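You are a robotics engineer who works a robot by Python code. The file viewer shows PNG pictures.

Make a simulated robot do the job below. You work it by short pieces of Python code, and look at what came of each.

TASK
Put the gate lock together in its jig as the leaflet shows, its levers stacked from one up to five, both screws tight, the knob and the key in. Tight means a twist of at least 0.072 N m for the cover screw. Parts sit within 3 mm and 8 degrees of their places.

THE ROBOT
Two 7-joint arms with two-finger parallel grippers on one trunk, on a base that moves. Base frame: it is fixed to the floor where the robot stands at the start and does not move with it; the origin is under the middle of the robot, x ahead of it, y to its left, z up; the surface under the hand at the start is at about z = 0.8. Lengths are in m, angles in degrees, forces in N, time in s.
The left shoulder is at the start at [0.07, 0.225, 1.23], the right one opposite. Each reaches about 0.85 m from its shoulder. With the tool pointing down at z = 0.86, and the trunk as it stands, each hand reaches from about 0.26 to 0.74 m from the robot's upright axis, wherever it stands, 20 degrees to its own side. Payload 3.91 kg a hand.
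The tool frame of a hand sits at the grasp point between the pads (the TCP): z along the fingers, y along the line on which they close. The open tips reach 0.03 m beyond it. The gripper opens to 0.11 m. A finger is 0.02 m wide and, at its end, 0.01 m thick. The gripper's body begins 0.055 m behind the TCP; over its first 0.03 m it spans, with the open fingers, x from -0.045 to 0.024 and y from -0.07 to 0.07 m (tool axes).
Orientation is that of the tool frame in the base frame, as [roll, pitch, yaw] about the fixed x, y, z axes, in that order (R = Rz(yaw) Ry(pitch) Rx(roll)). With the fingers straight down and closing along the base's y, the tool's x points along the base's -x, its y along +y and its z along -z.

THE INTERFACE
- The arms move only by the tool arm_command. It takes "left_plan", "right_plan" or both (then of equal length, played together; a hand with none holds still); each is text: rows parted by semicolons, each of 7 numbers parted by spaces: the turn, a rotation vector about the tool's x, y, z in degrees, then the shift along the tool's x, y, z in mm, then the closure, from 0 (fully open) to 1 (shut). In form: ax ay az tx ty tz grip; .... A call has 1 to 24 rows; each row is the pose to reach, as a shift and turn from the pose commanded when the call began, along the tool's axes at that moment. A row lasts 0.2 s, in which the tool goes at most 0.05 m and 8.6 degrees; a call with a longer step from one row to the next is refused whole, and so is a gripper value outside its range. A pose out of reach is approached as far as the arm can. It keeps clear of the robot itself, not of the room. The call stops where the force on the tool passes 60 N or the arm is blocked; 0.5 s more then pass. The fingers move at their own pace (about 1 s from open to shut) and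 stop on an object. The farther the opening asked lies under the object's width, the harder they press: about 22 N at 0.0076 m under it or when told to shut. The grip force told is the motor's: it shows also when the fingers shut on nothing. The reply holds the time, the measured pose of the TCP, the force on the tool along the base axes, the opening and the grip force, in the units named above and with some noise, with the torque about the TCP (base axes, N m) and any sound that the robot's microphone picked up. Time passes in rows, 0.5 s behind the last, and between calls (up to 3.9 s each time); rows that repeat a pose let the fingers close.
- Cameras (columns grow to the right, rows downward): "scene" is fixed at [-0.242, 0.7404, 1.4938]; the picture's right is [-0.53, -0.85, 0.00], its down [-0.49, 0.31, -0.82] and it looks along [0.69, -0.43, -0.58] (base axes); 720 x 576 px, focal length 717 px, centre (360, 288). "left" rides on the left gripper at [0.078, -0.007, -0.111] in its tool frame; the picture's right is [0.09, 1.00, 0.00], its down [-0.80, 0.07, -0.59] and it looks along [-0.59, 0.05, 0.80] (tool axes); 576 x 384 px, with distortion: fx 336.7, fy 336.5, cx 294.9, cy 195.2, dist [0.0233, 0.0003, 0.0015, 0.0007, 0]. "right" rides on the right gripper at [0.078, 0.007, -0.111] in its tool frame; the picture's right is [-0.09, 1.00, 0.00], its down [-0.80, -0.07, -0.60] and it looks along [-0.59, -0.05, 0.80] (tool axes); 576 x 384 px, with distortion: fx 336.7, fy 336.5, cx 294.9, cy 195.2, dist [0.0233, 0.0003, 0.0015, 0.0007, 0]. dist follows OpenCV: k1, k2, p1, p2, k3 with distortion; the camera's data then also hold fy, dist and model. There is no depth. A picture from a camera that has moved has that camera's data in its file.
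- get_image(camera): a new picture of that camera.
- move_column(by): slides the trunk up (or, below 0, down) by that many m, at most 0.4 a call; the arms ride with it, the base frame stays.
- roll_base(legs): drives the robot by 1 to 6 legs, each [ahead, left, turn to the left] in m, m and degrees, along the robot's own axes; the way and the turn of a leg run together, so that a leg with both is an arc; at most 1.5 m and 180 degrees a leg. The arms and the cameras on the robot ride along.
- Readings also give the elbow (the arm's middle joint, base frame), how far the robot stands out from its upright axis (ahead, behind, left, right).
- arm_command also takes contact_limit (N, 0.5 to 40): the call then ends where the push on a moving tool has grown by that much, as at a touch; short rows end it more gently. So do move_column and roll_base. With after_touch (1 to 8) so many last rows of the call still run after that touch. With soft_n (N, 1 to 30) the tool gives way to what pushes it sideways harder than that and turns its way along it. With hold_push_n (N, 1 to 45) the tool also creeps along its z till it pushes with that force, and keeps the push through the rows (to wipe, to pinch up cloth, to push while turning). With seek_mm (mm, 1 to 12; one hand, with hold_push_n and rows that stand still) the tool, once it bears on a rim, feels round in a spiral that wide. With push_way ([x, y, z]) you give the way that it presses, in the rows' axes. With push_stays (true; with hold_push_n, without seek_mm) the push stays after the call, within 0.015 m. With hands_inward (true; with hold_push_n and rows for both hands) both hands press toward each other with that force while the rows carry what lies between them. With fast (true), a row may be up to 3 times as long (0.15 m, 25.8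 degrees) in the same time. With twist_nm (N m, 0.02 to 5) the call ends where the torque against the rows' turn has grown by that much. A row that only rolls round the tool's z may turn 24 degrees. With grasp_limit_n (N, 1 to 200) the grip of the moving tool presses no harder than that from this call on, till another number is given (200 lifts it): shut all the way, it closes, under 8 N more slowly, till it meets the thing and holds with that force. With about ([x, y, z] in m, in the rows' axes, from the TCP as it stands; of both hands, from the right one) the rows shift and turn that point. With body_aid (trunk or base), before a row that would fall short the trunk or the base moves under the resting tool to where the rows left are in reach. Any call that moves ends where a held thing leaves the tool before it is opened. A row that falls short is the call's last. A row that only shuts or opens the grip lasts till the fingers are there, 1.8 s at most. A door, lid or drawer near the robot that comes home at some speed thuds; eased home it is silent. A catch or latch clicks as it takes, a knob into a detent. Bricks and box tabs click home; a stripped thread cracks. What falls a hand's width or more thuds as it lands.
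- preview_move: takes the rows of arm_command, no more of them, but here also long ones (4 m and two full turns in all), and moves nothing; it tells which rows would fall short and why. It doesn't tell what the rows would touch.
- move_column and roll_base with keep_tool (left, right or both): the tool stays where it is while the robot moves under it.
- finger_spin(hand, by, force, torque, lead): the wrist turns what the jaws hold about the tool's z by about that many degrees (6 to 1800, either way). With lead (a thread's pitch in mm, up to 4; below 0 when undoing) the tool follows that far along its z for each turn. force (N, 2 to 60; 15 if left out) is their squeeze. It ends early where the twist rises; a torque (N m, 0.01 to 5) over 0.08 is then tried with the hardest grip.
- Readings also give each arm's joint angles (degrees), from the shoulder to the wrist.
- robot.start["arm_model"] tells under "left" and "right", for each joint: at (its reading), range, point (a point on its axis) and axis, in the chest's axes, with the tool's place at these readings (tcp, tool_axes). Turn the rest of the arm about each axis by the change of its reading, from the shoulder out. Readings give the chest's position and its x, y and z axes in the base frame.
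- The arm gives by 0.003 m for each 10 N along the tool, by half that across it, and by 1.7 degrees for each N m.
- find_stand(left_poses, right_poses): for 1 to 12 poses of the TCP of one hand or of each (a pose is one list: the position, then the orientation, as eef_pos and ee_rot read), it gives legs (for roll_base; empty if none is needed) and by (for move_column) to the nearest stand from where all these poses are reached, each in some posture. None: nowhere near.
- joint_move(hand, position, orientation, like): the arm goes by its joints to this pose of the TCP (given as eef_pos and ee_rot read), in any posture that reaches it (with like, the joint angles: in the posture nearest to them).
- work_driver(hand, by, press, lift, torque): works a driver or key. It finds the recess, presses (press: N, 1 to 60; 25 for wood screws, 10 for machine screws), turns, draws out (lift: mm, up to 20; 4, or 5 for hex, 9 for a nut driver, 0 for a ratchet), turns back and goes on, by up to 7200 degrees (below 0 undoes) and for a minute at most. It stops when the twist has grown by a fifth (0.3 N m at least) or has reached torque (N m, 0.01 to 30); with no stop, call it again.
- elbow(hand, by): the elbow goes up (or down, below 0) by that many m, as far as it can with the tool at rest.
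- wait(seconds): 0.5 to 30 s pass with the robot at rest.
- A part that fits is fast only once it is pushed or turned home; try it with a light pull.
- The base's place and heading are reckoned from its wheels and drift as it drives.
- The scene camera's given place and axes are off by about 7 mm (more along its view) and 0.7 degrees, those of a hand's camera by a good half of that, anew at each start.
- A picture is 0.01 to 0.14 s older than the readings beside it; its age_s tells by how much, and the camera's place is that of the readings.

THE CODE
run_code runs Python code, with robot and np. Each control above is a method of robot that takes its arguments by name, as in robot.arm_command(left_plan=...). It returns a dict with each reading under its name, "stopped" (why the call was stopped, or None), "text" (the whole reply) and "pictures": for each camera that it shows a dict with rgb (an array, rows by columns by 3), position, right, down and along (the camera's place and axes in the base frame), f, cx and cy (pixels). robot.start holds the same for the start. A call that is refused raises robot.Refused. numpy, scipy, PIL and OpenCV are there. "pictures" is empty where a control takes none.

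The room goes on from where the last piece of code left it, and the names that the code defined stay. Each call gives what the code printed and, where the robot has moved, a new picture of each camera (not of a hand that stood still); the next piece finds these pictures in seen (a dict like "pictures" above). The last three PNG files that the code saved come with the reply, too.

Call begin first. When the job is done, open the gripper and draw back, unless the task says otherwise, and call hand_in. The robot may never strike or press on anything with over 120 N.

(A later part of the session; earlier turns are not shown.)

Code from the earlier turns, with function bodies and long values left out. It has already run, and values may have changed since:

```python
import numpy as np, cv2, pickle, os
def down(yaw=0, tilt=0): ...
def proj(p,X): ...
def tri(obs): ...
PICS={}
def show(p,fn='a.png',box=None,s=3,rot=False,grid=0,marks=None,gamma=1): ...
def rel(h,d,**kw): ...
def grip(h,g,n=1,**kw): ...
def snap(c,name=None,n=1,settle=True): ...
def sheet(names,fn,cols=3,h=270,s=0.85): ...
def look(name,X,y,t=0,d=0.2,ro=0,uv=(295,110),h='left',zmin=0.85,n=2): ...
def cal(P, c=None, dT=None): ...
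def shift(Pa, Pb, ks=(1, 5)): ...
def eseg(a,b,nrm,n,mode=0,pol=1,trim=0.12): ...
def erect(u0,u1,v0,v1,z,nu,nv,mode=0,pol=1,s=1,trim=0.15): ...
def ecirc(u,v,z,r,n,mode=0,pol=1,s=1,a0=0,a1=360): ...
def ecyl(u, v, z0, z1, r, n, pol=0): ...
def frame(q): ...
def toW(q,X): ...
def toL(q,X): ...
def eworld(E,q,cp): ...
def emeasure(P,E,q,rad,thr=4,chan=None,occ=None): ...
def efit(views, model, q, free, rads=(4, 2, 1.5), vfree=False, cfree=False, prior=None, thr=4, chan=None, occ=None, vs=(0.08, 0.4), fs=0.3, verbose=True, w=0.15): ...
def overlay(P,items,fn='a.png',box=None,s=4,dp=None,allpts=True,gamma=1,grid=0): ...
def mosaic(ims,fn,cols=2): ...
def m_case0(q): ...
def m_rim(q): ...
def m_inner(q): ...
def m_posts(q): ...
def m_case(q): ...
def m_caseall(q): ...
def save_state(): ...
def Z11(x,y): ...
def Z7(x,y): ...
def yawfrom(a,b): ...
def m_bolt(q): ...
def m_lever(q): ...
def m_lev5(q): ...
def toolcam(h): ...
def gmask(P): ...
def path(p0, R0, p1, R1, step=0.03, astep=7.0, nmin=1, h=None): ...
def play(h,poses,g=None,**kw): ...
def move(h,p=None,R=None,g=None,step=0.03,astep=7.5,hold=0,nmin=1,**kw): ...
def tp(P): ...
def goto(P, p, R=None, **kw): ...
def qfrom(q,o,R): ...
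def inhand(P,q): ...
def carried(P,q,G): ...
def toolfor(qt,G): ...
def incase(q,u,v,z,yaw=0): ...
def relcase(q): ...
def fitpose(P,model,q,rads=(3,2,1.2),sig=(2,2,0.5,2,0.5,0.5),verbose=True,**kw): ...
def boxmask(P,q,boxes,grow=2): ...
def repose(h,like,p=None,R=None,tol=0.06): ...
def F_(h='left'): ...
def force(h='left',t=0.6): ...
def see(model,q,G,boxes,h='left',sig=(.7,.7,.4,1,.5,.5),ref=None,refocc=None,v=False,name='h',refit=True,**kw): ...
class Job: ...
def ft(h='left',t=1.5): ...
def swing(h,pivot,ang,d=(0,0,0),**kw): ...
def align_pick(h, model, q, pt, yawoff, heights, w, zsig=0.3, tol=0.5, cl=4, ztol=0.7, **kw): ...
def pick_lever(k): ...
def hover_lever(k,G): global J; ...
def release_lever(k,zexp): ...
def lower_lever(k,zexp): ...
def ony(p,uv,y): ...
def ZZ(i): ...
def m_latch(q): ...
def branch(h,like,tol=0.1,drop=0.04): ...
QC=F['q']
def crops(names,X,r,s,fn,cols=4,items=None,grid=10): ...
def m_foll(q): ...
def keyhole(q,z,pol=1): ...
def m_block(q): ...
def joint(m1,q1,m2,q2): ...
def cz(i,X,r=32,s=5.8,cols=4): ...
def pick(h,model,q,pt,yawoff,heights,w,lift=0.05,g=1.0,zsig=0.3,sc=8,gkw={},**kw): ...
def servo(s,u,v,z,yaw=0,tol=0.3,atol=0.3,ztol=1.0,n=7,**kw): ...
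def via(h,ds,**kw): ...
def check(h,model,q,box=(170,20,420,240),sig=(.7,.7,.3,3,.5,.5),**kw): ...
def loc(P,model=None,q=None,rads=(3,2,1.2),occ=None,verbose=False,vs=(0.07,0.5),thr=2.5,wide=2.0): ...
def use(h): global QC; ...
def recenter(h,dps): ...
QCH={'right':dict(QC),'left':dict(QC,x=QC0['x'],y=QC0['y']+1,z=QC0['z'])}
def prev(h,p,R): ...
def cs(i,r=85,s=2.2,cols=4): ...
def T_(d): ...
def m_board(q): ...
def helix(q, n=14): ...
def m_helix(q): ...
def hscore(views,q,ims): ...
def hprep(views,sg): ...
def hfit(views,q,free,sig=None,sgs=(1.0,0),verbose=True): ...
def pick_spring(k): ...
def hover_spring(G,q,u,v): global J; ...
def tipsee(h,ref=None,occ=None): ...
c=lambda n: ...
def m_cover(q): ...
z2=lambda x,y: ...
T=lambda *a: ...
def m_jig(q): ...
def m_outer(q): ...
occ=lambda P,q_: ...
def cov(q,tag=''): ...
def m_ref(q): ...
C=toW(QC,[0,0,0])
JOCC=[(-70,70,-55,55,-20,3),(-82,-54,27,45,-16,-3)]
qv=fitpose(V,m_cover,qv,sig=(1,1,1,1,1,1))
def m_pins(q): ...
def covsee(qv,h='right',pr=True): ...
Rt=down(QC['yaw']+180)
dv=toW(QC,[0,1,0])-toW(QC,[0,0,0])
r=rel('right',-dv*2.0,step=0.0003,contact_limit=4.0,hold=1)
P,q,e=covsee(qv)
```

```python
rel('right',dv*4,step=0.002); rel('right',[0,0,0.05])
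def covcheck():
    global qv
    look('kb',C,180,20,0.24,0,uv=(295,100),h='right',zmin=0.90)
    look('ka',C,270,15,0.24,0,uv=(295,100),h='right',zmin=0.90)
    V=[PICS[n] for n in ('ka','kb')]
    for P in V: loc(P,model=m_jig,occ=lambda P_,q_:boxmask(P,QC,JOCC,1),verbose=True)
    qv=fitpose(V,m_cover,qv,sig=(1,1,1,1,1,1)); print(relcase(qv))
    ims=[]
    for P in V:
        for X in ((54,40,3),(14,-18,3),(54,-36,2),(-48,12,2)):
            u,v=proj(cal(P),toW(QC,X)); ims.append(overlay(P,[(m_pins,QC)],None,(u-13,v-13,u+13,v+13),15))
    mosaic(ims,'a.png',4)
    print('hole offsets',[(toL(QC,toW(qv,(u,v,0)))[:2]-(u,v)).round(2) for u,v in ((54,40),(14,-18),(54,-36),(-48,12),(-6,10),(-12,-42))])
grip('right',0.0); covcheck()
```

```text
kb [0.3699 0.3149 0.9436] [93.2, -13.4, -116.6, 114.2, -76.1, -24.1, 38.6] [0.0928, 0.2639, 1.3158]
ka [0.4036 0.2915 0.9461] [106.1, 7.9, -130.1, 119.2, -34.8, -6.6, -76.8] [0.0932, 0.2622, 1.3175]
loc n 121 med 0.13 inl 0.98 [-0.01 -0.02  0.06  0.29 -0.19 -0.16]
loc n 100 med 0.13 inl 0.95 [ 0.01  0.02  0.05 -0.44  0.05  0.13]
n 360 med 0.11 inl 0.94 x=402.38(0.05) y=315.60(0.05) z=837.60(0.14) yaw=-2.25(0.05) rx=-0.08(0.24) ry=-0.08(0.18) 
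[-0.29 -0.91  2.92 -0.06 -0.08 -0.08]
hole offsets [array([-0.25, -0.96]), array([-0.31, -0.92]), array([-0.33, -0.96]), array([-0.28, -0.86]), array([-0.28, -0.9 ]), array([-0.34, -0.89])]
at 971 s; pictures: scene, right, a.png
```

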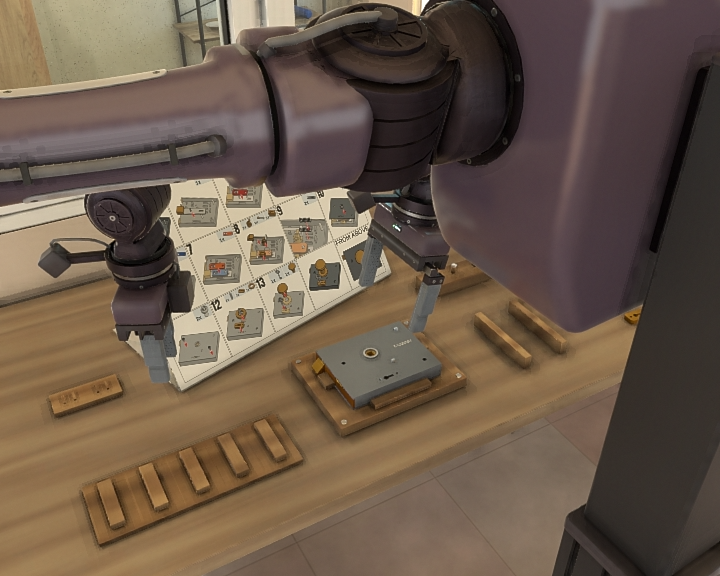

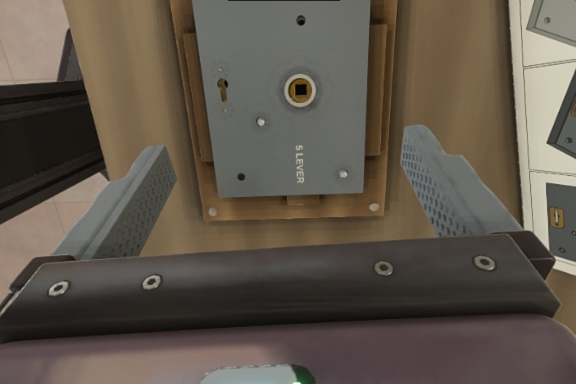

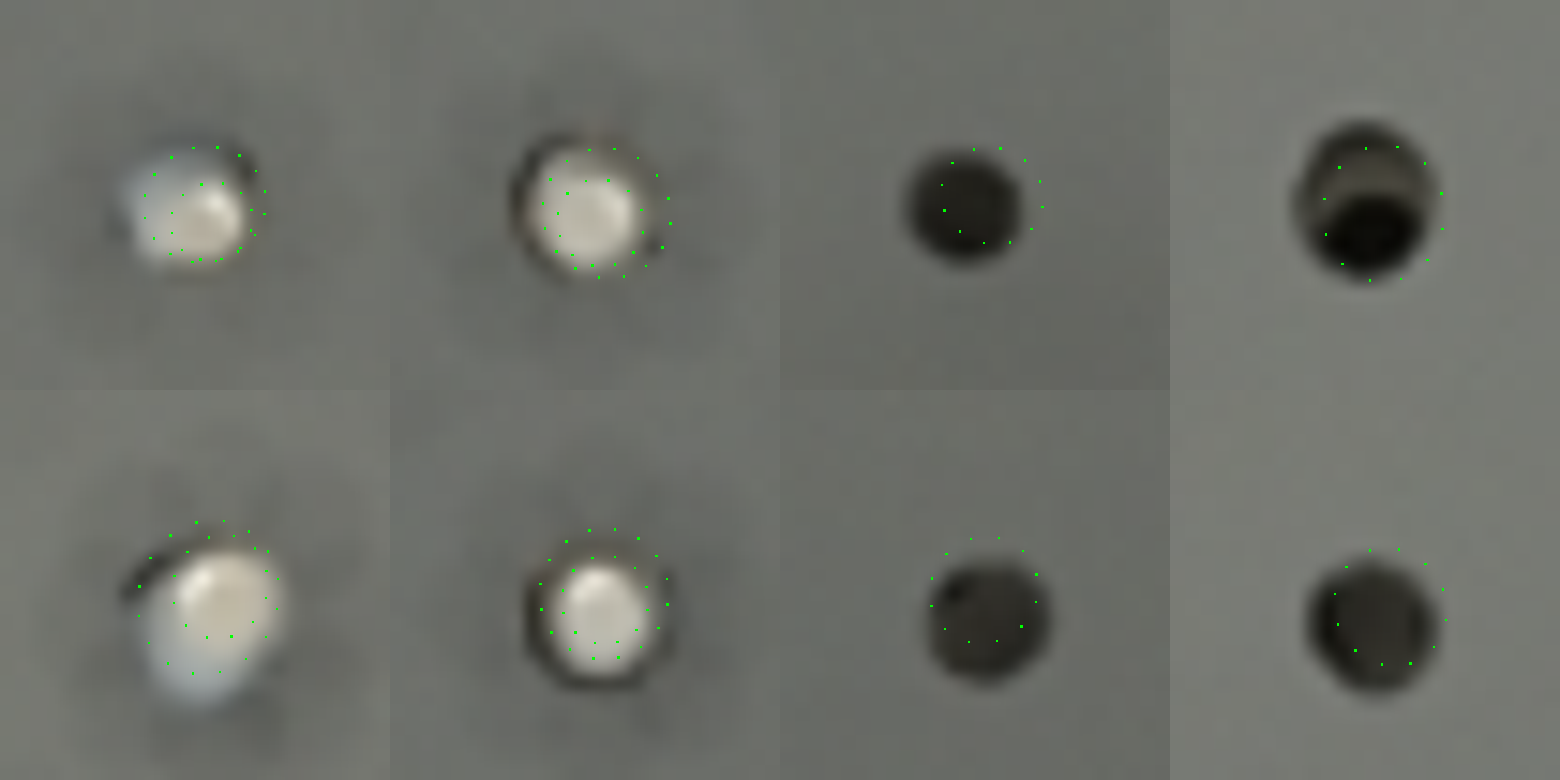

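```python
V=[PICS[n] for n in ('ka','kb')]
for P in V:
    dp=P['dp']; F=efit([P],m_cover,qv,[],(1.5,1.2),True,verbose=False,vs=(0.1,0.6)); P['dp']=F['dps'][0]
def m_pt(q): return np.vstack([ecirc(q['a'],q['b'],q['pz'],q['pr'],16,1,1),ecirc(q['c'],q['d'],q['pz'],q['pr'],16,1,1),erect(q['e']-4.24,q['e']+4.24,q['f']-4.24,q['f']+4.24,-0.4,4,4,1,1,-1,.25)])
q=dict(qv,a=14.2,b=-17.8,c=54.2,d=40,pz=2.6,pr=2.2,e=-5.8,f=10.2)
F=efit(V,m_pt,q,['a','b','c','d','pz','pr','e','f'],(1.5,1.2,1))
ims=[]
for P in V:
    for X in ((54,40,0),(14,-18,0),(-6,10,0)):
        u,v=proj(cal(P),toW(qv,X)); ims.append(overlay(P,[(m_pt,F['q']),(m_cover,qv)],None,(u-17,v-17,u+17,v+17),15))
mosaic(ims,'a.png',3)
```

```text
n 86 med 0.13 inl 0.76 a=14.06(0.17) b=-17.93(0.21) c=54.48(0.36) d=40.17(0.25) pz=1.91(1.42) pr=2.19(0.08) e=-5.68(0.16) f=10.34(0.22)
at 971 s; pictures: a.png
```

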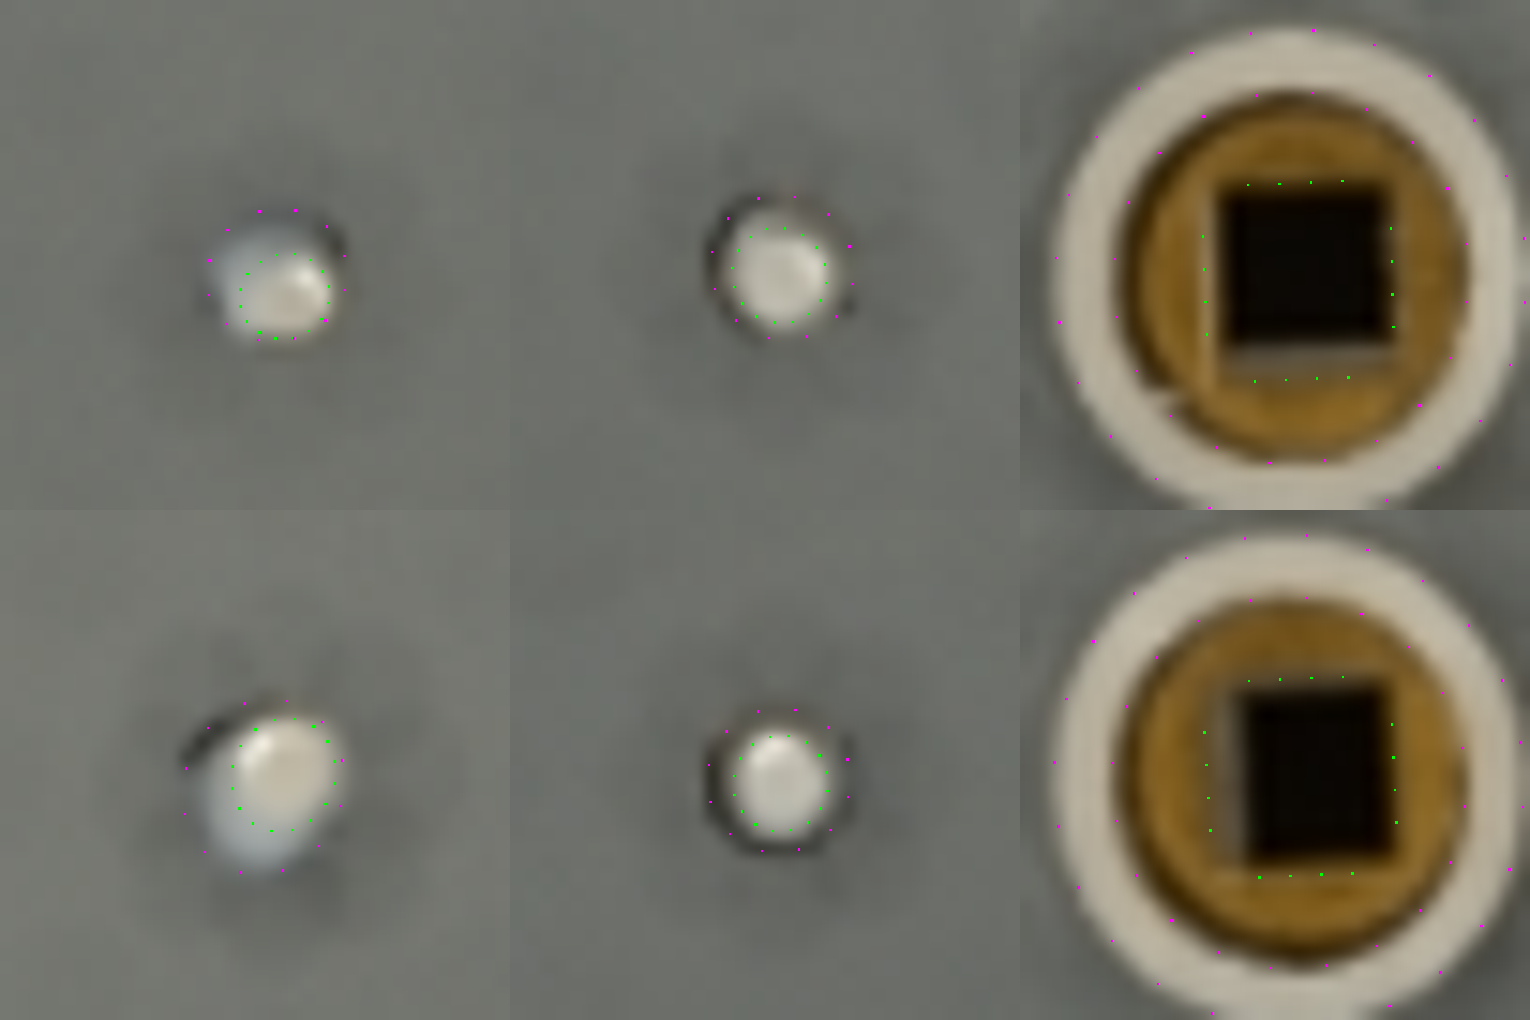

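```python
QCASE={h:dict(QCH[h]) for h in QCH}
rc=relcase(qv)
for h in ('left','right'):
    use(h); qn=incase(qv,rc[0],rc[1],rc[2],rc[3])
    qn.update({k:QC[k] for k in QC if k.startswith('j')}); qn['ju']-=rc[0]; qn['jv']-=rc[1]
    for k in ('jsz','jz','jcz'): qn[k]-=rc[2]
    QCH[h]=qn
use('right')
def m_top(q): return np.vstack([m_cover(q),m_jig(q)])
open('lib18.py','a').write('\ndef m_top(q): return np.vstack([m_cover(q),m_jig(q)])\n')
def m_top(q):
    Ej=m_jig(q); keep=~((np.abs(Ej[:,0])<46)&(np.abs(Ej[:,1])<66))
    return np.vstack([m_cover(q),Ej[keep]])
OCC=[]
save_state()
Xr=np.array([0.535,0.075,0.835])
look('ra',Xr,270,0,0.17,0,uv=(295,100),h='right',zmin=0.90)
look('rb',Xr,180,15,0.17,0,uv=(295,100),h='right',zmin=0.90)
look('rc',Xr,90,-15,0.17,0,uv=(295,100),h='right',zmin=0.90)
look('rd',Xr,20,-20,0.17,0,uv=(295,100),h='right',zmin=0.90)
sheet(['ra','rb','rc','rd'],'a.png',2,270,1.6)
```

```text
ra [0.5332 0.0564 0.93  ] [98.0, 41.6, -125.2, 103.9, -59.7, -1.4, -119.9] [0.0927, 0.2625, 1.3196]
rb [0.5045 0.0768 0.9316] [87.4, 49.8, -114.8, 118.5, -59.9, -27.6, -26.1] [0.0927, 0.2621, 1.3192]
rc [0.5368 0.0805 0.9316] [76.4, 52.9, -97.4, 102.2, -62.6, -1.7, 47.0] [0.0938, 0.2624, 1.3201]
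rd [0.5366 0.0737 0.9316] [67.6, 58.5, -91.6, 115.1, -56.6, -29.4, 116.5] [0.0931, 0.2613, 1.3163]
at 984 s; pictures: scene, right, a.png
```

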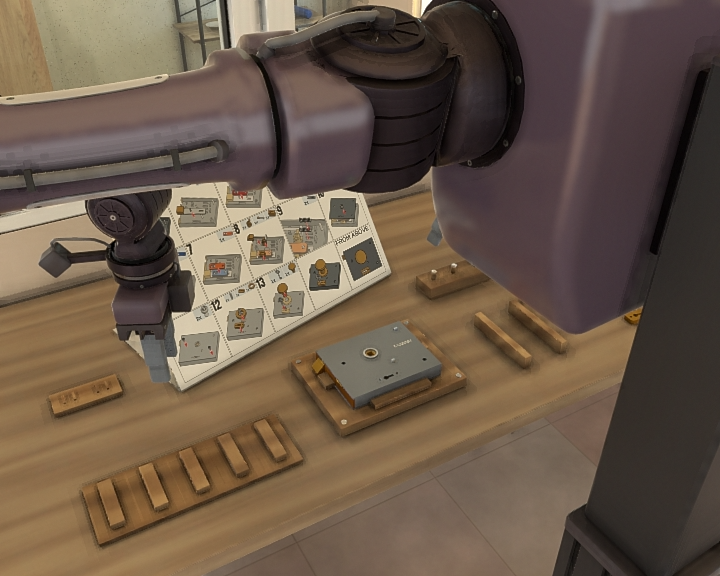

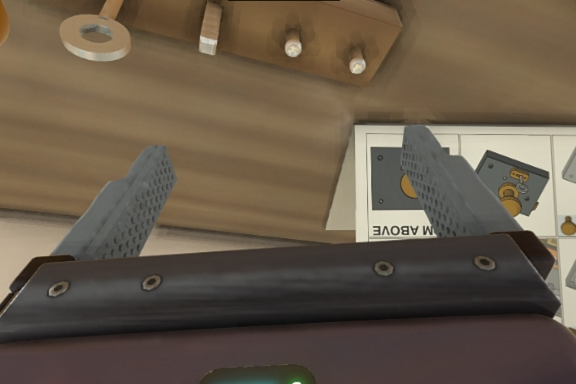

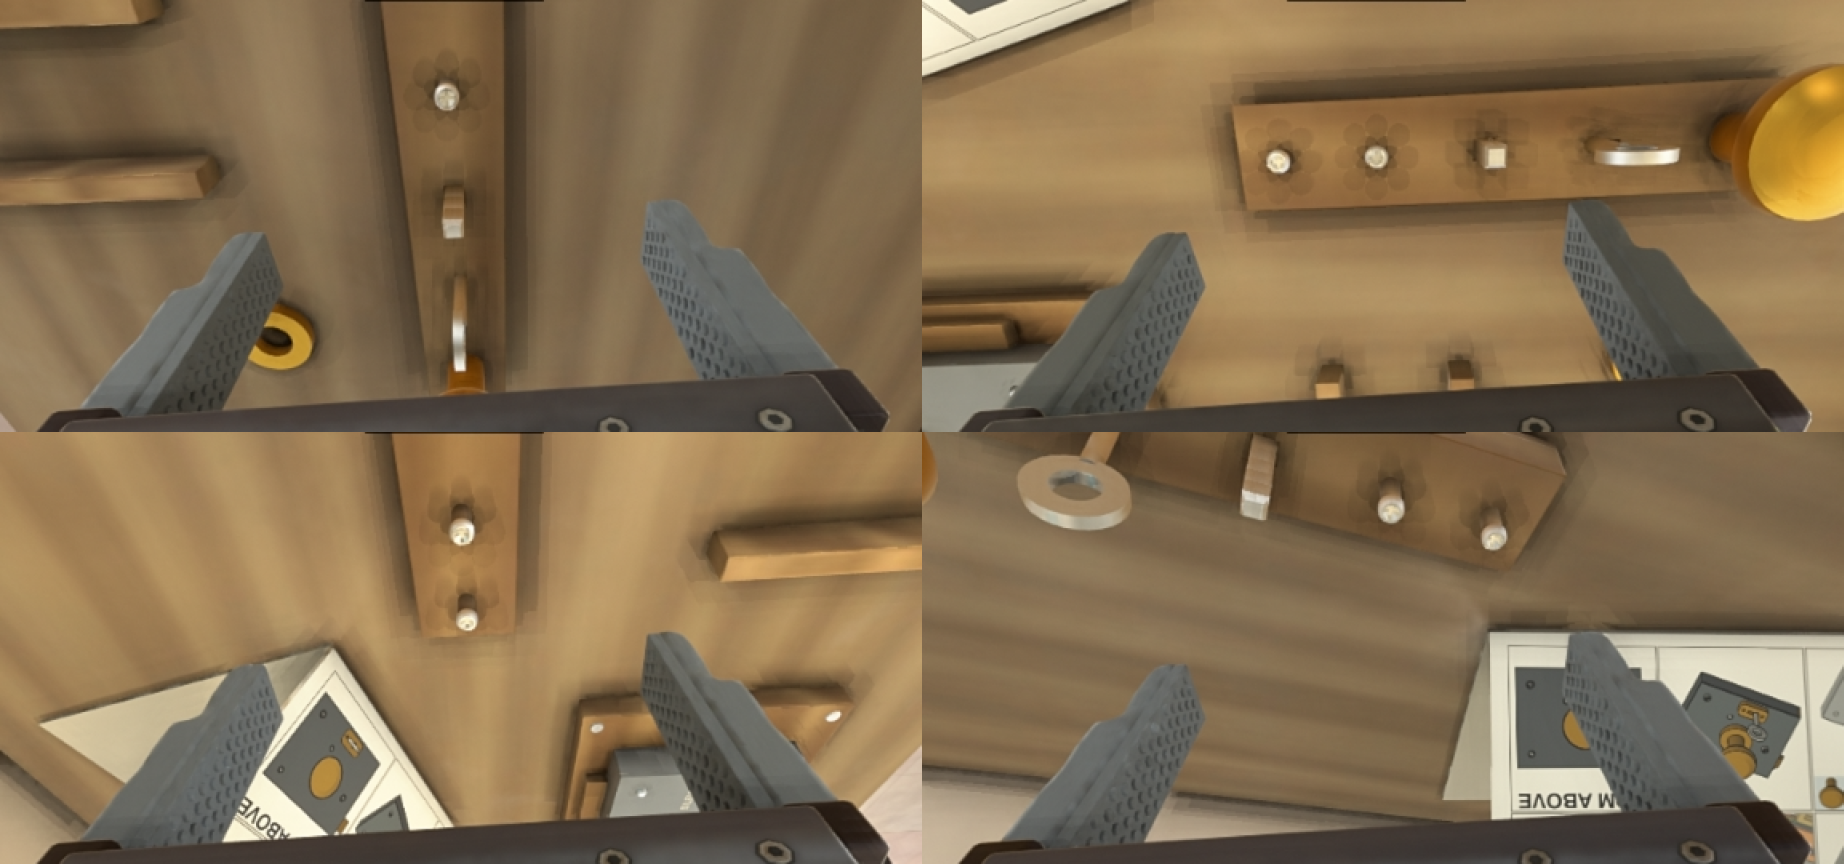

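```python
z3=lambda x,y:np.array([(x-922*(x>922))/1.6-.5,(y-432*(y>432))/1.6-.5])
TW=lambda *a:tri([(c(n),z3(x,y)) for n,x,y in a])
S1,e=TW(('rb',1278,161),('rc',467,621),('rd',1493,538)); print(S1,e)
S2,e=TW(('ra',446,97),('rb',1376,157),('rc',462,532),('rd',1391,510)); print(S2,e)
SP,e=TW(('ra',453,230),('rb',1496,158),('rd',1254,512)); print(SP,e)
print(TW(('rb',1232,106),('rc',421,637),('rd',1504,572)),TW(('rb',1247,211),('rc',514,633),('rd',1566,474)))
ims=[]
for X in (S1,S2):
    for n in ('ra','rb','rc','rd'):
        u,v=proj(c(n),X-[0,0,0.004]); ims.append(show(PICS[n],None,(u-20,v-20,u+20,v+20),11))
mosaic(ims,'a.png',4)
```

```text
[0.5355 0.1193 0.836 ] [array([-0.2,  0.9]), array([-0.4, -1.1]), array([0.4, 1. ])]
[0.5334 0.0796 0.8358] [array([2.4, 0.5]), array([-0.3,  1.7]), array([ 0.4, -0.5]), array([ 0.6, -0.1])]
[0.5316 0.0348 0.856 ] [array([1.9, 1.1]), array([-0.9,  1.3]), array([ 0.4, -1. ])]
(array([0.5582, 0.1372, 0.8224]), [array([0.7, 0. ]), array([ 0. , -0.9]), array([1.3, 1. ])]) (array([0.5143, 0.1404, 0.821 ]), [array([-0.5,  0.3]), array([ 0.4, -1.2]), array([0.1, 1.3])])
at 984 s; pictures: a.png
```

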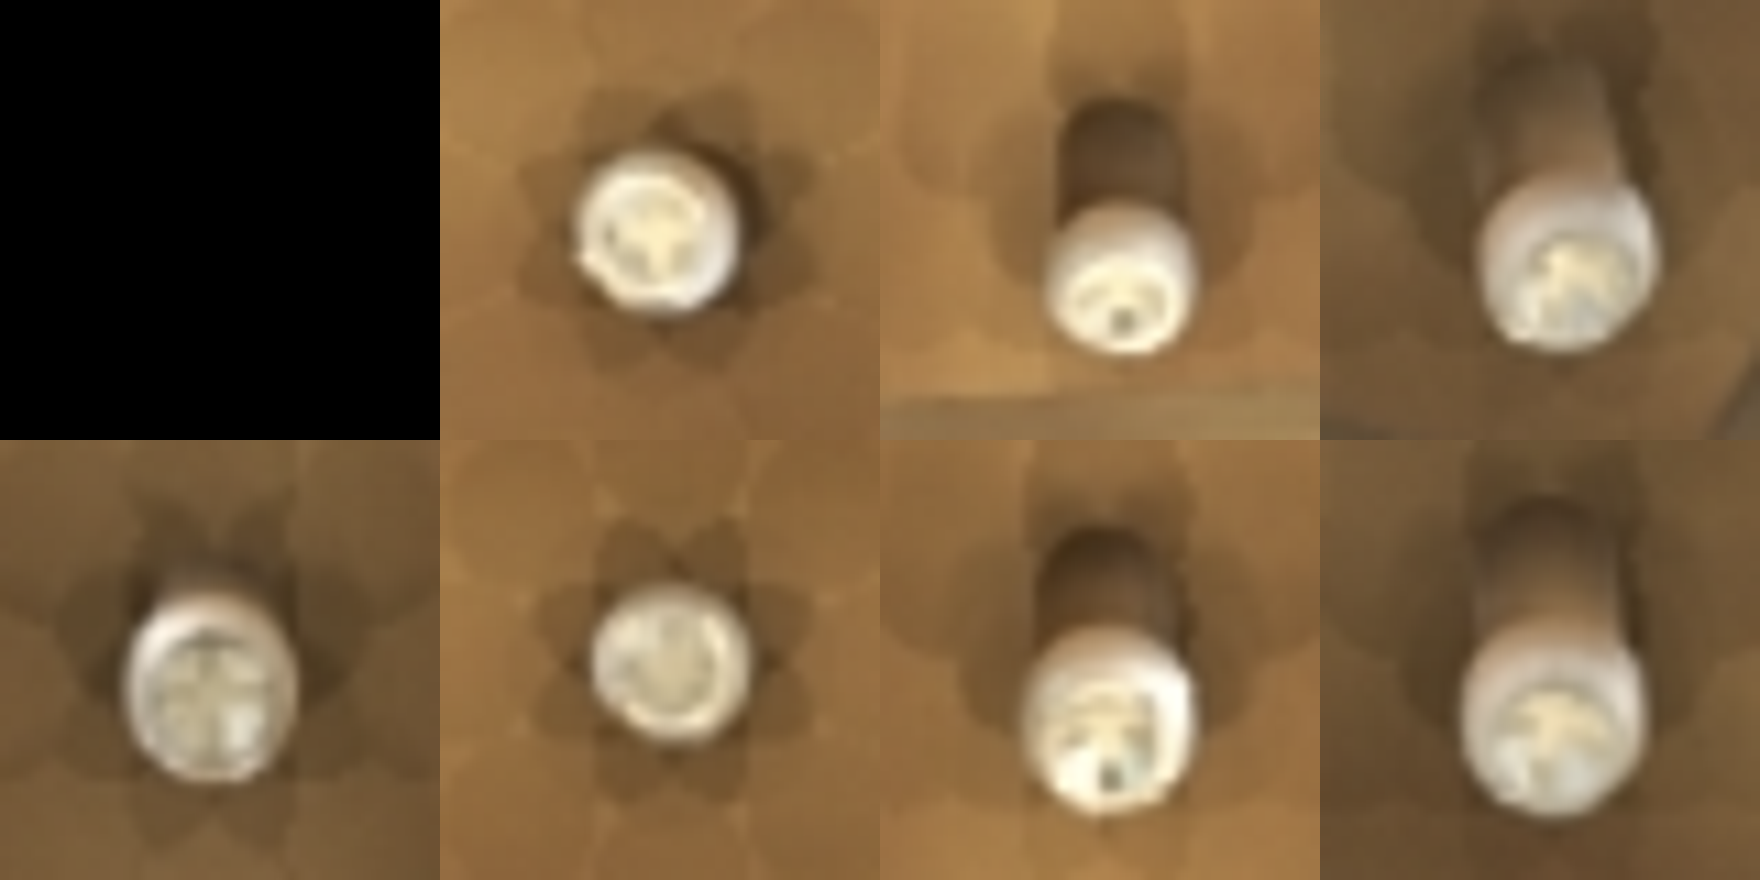

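```python
look('re',[0.534,0.09,0.83],20,-50,0.15,0,uv=(295,90),h='right',zmin=0.87,n=4)
show(PICS['re'],'a.png',(100,0,500,200),4.5)
look('rf',[0.531,0.0,0.84],20,-50,0.17,0,uv=(295,90),h='right',zmin=0.89,n=4)
show(PICS['rf'],'b.png',(60,0,500,220),4)
```

```text
re [0.5305 0.0858 0.8969] [50.3, 66.0, -107.4, 117.5, 18.5, -35.0, 69.0] [0.0928, 0.2612, 1.3164]
rf [ 0.5098 -0.01    0.9169] [49.8, 84.1, -106.5, 121.7, 16.0, -21.4, 68.5] [0.0926, 0.261, 1.3164]
at 987 s; pictures: scene, right, a.png, b.png
```

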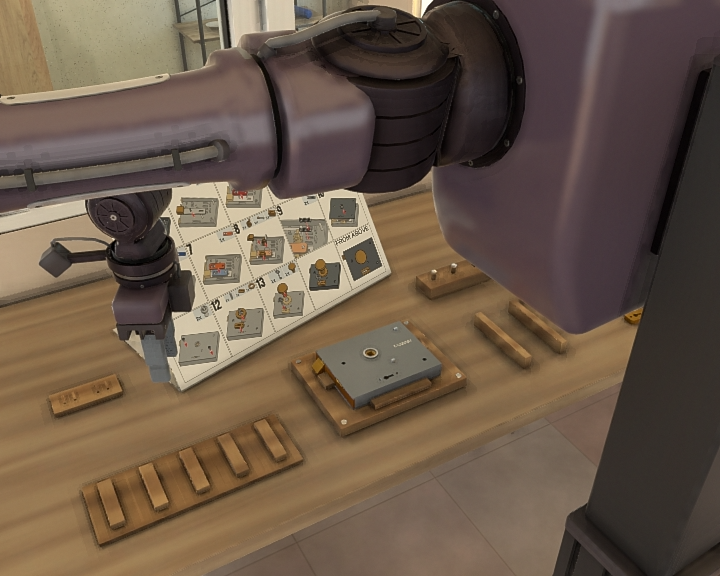

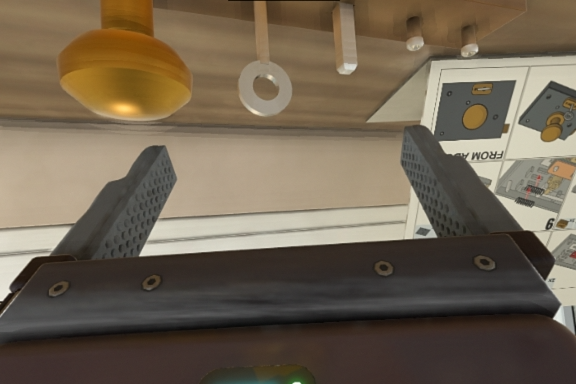

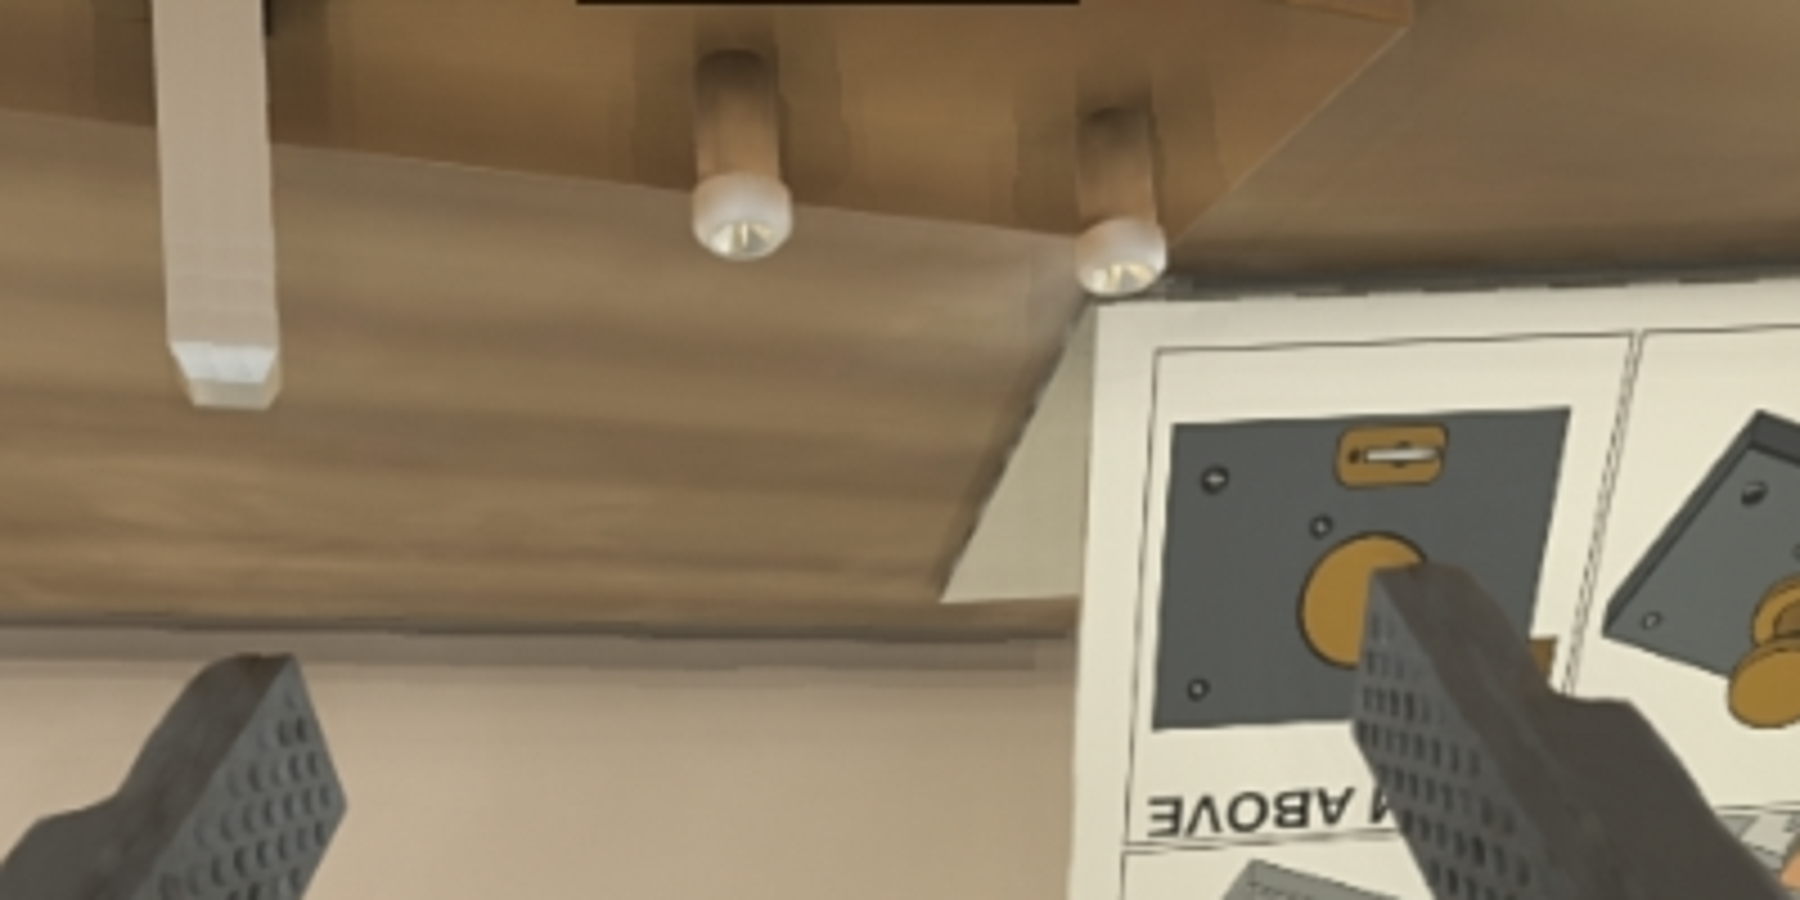

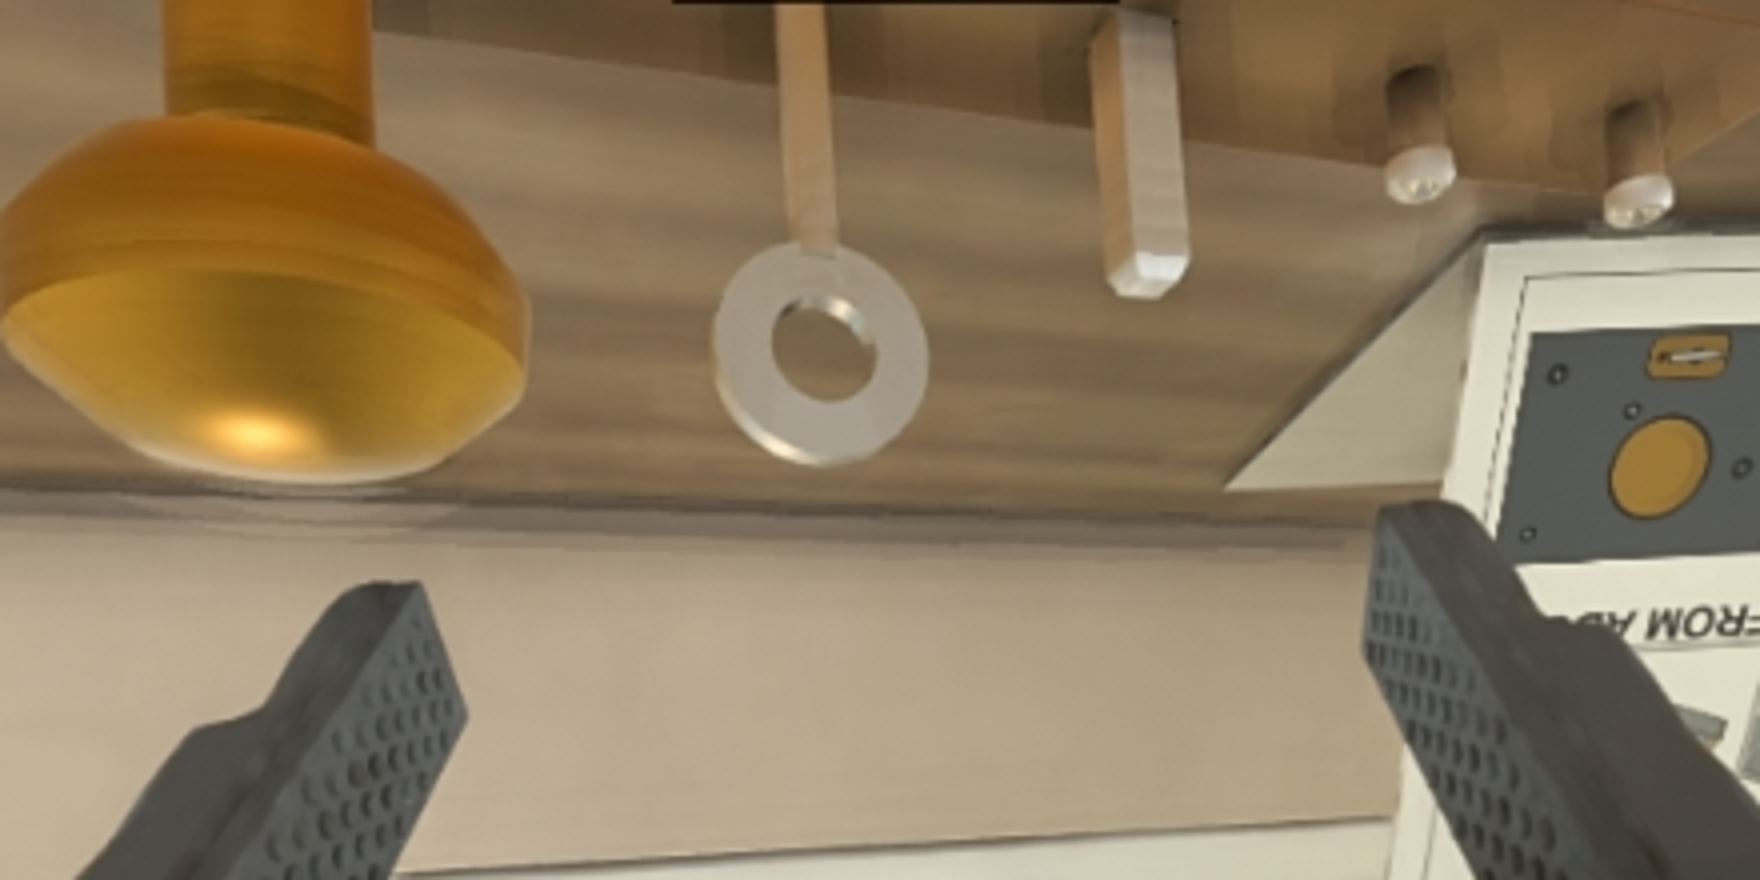

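```python
print(list(PICS.keys()))
```

```text
['leaf0', 'leaf1', 'p8', 'p9', 'p14', 'p13', 'p12', 'p2', 'p3', 'c0', 'c1', 'c2', 'c3', 'c5', 'c7', 'c9', 'c10', 'c11', 'c12', 'l0', 'l1', 'l2', 'l3', 'l4', 'l5', 'l6', 'l7', 'l8', 'l9', 'l10', 'l11', 'l12', 'l13', 'l14', 'tl0', 'tl1', 'tl2', 'tl3', 'tl4', 'tl5', 'tl6', 'tl7', 'tl8', 'tl9', 'tl10', 'tl11', 'tl12', 'tl13', 'tl14', 's0', 'd0', 'd1', 'd2', 'd3', 'd4', 'd5', 'd6', 'd7', 'd8', 'd9', 'd10', 'b0', 'b1', 'b2', 'b3', 'b4', 'b5', 'sc1', 'b6', 'b7', 'b8', 'b9', 'b10', 'b11', 'f110', 'f60', 'f30', 'f0', 'h', 'h0', 'h1', 'k1', 'k2', 'k3', 'a0', 'a1', 'a2', 'a3', 'a4', 'a5', 'side0', 'side1', 'r0', 'r2', 'r3', 'r4', 'r5', 'r6', 'r7', 'r8', 'r9', 'r10', 'r11', 'r12', 'r13', 'r14', 'g0', 'g1', 'g2', 'g3', 'g4', 'g5', 'g6', 'g7', 'k4', 'k5', 's1', 's2', 's3', 's4', 's5', 's6', 's7', 's8', 'ia', 'ib', 'ic', 'ca', 'cb', 'cc', 'cd', 'ce', 'ja', 'jb', 'jc', 'jd', 'kb', 'kc', 'ka', 'ra', 'rb', 'rc', 'rd', 're', 'rf']
at 987 s; pictures: none, as the robot has not moved
```

```python
mosaic([show(PICS[n],None,(60,0,520,260),2.1,rot=True) for n in ('p12','p13','p14','leaf1')],'a.png',2)
```

```text
at 987 s; pictures: a.png
```

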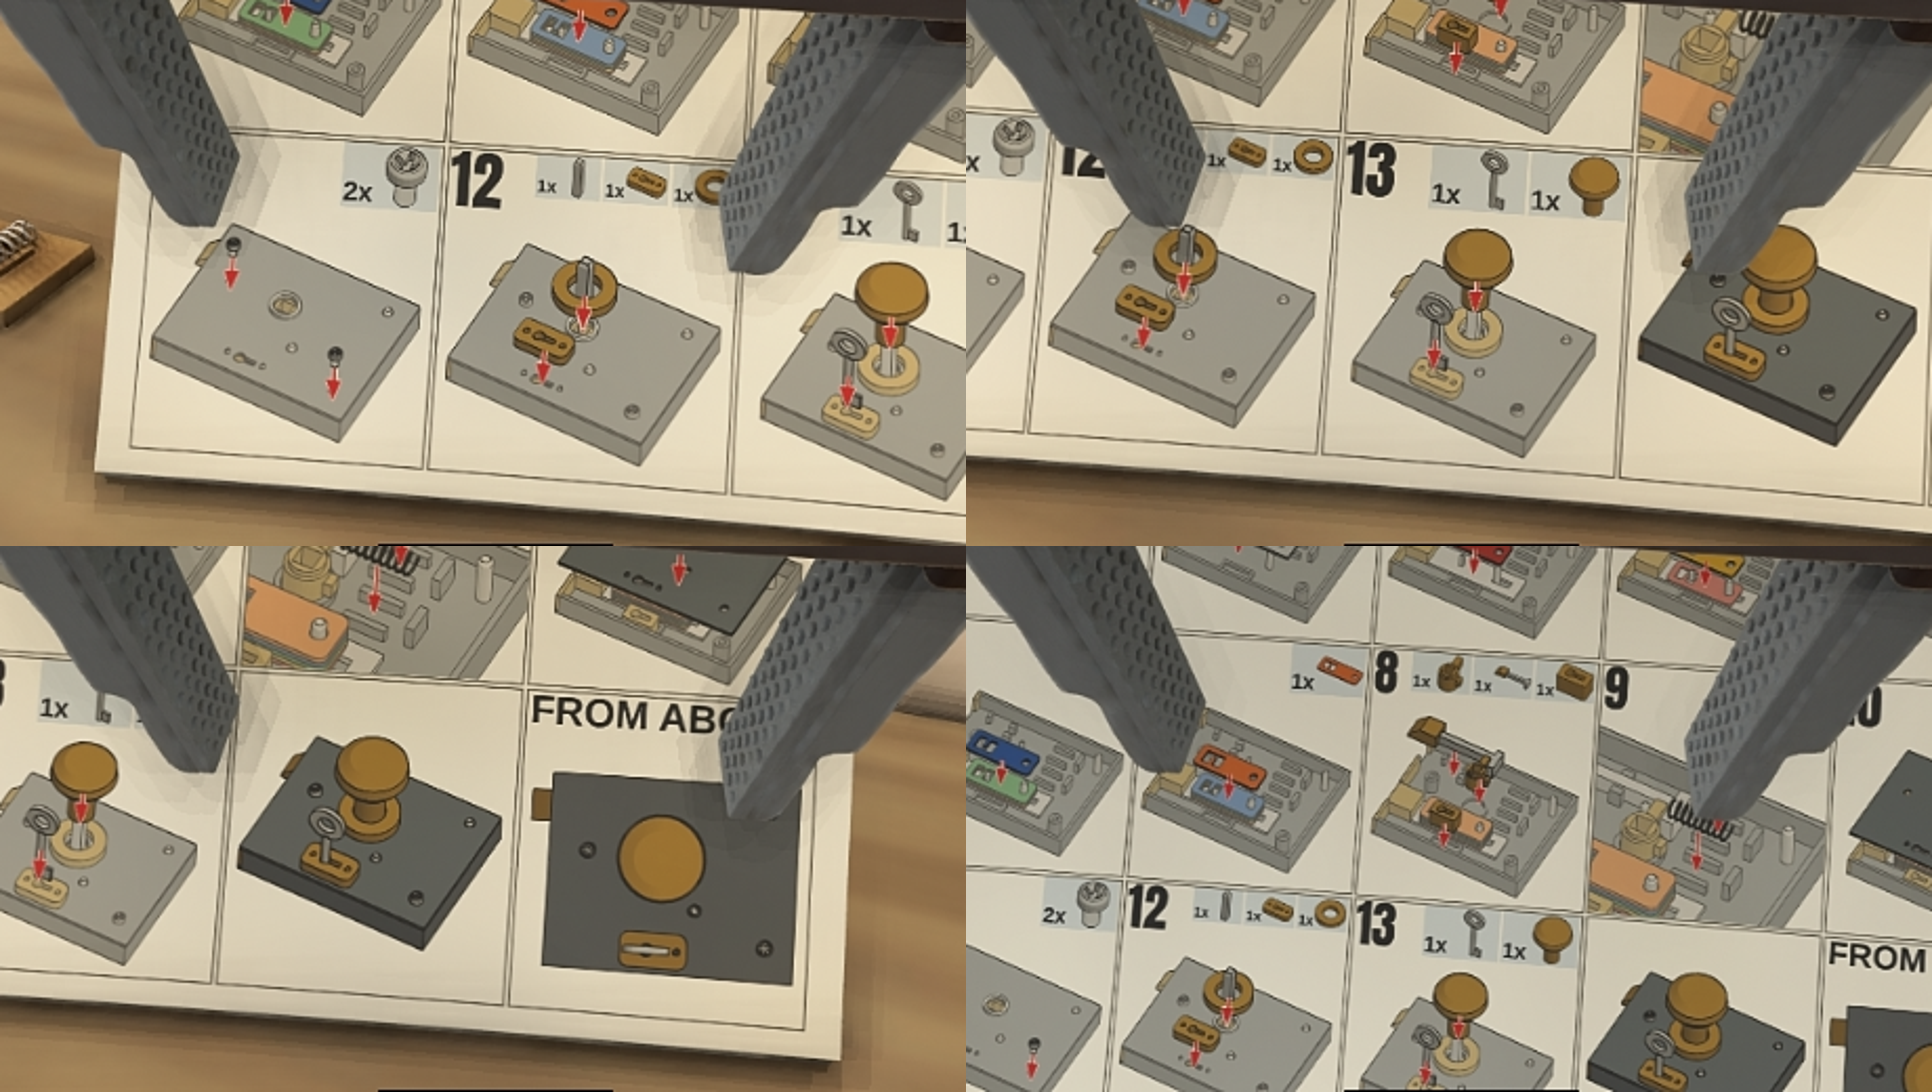

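```python
open('lib19.py','w').write('''
def m_head(q,u=0,v=0,z=0):
    # z: underside of the head
    return np.vstack([ecyl(u,v,z+0.6,z+q['hh']-0.4,q['hr'],3,1),ecirc(u,v,z+q['hh'],q['hr']-0.1,16,0,1),ecirc(u,v,z+0.2,q['hr']-0.1,16,3,1)])
def m_rackonly(q):
    w=q['rw']
    return np.vstack([eseg((q['r0'],-w,0),(215,-w,0),(0,-1,0),40,0,0,.01),eseg((q['r0'],w,0),(215,w,0),(0,1,0),40,0,0,.01),eseg((q['r0'],-w,0),(q['r0'],w,0),(-1,0,0),10,0,0,.06)])
def m_rack(q):
    o=[m_rackonly(q)]
    for u in q.get('us',(0,1)):
        o+=[ecyl(u*q['du'],0,q['sz']+0.6,q['sz']+q['hh']-0.4,q['hr'],3,1),ecirc(u*q['du'],0,q['sz']+q['hh'],q['hr']-0.1,16,0,1)]
    for u in (0,1): o.append(ecyl(u*q['du'],0,2,q['sz']-3,q['sr'],4,0))
    return np.vstack(o)
''')
exec(open('lib19.py').read())
V=[PICS[n] for n in ('ra','rb','rc','rd','re','rf')]
for P in V: P.pop('dp',None)
q=dict(x=535.3,y=119.4,z=821.5,yaw=-2.3,rw=22,r0=-20,du=40,sz=12,hh=2.3,hr=4.25,sr=3.6,rx=0,ry=0)
mosaic([overlay(P,[(m_rack,q)],None,(100,0,500,170),2.4) for P in V],'b.png',2)
_efit=efit
F=efit(V,m_rack,q,['x','y','z','yaw','rw','r0','du','sz','hr','sr'],(4,3,2,1.2),True,thr=2.5)
QR=F['q']
for P,dp in zip(V,F['dps']): P['dp']=dp; print(dp.round(2))
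ims=[]
for P in V:
    u,v=proj(cal(P),toW(QR,[40,0,8])); ims.append(overlay(P,[(m_rack,QR)],None,(u-28,v-28,u+28,v+28),10))
mosaic(ims,'a.png',3)
```

```text
n 522 med 0.14 inl 0.88 x=534.86(0.26) y=119.23(0.29) z=821.85(0.39) yaw=-2.17(0.06) rw=21.85(0.06) r0=-20.19(0.16) du=39.75(0.13) sz=13.26(0.15) hr=4.45(0.05) sr=3.84(0.06) 
[-0.03 -0.1   0.03  0.64 -0.19 -0.  ]
[ 0.05  0.09 -0.02 -0.54  0.24  0.06]
[-0.03  0.04  0.02 -0.24 -0.19 -0.04]
[ 0.03  0.01  0.    0.04  0.14 -0.01]
[-0.03 -0.01  0.04 -0.07  0.21  0.07]
[-0.05 -0.02 -0.03  0.17 -0.2  -0.08]
at 987 s; pictures: b.png, a.png
```

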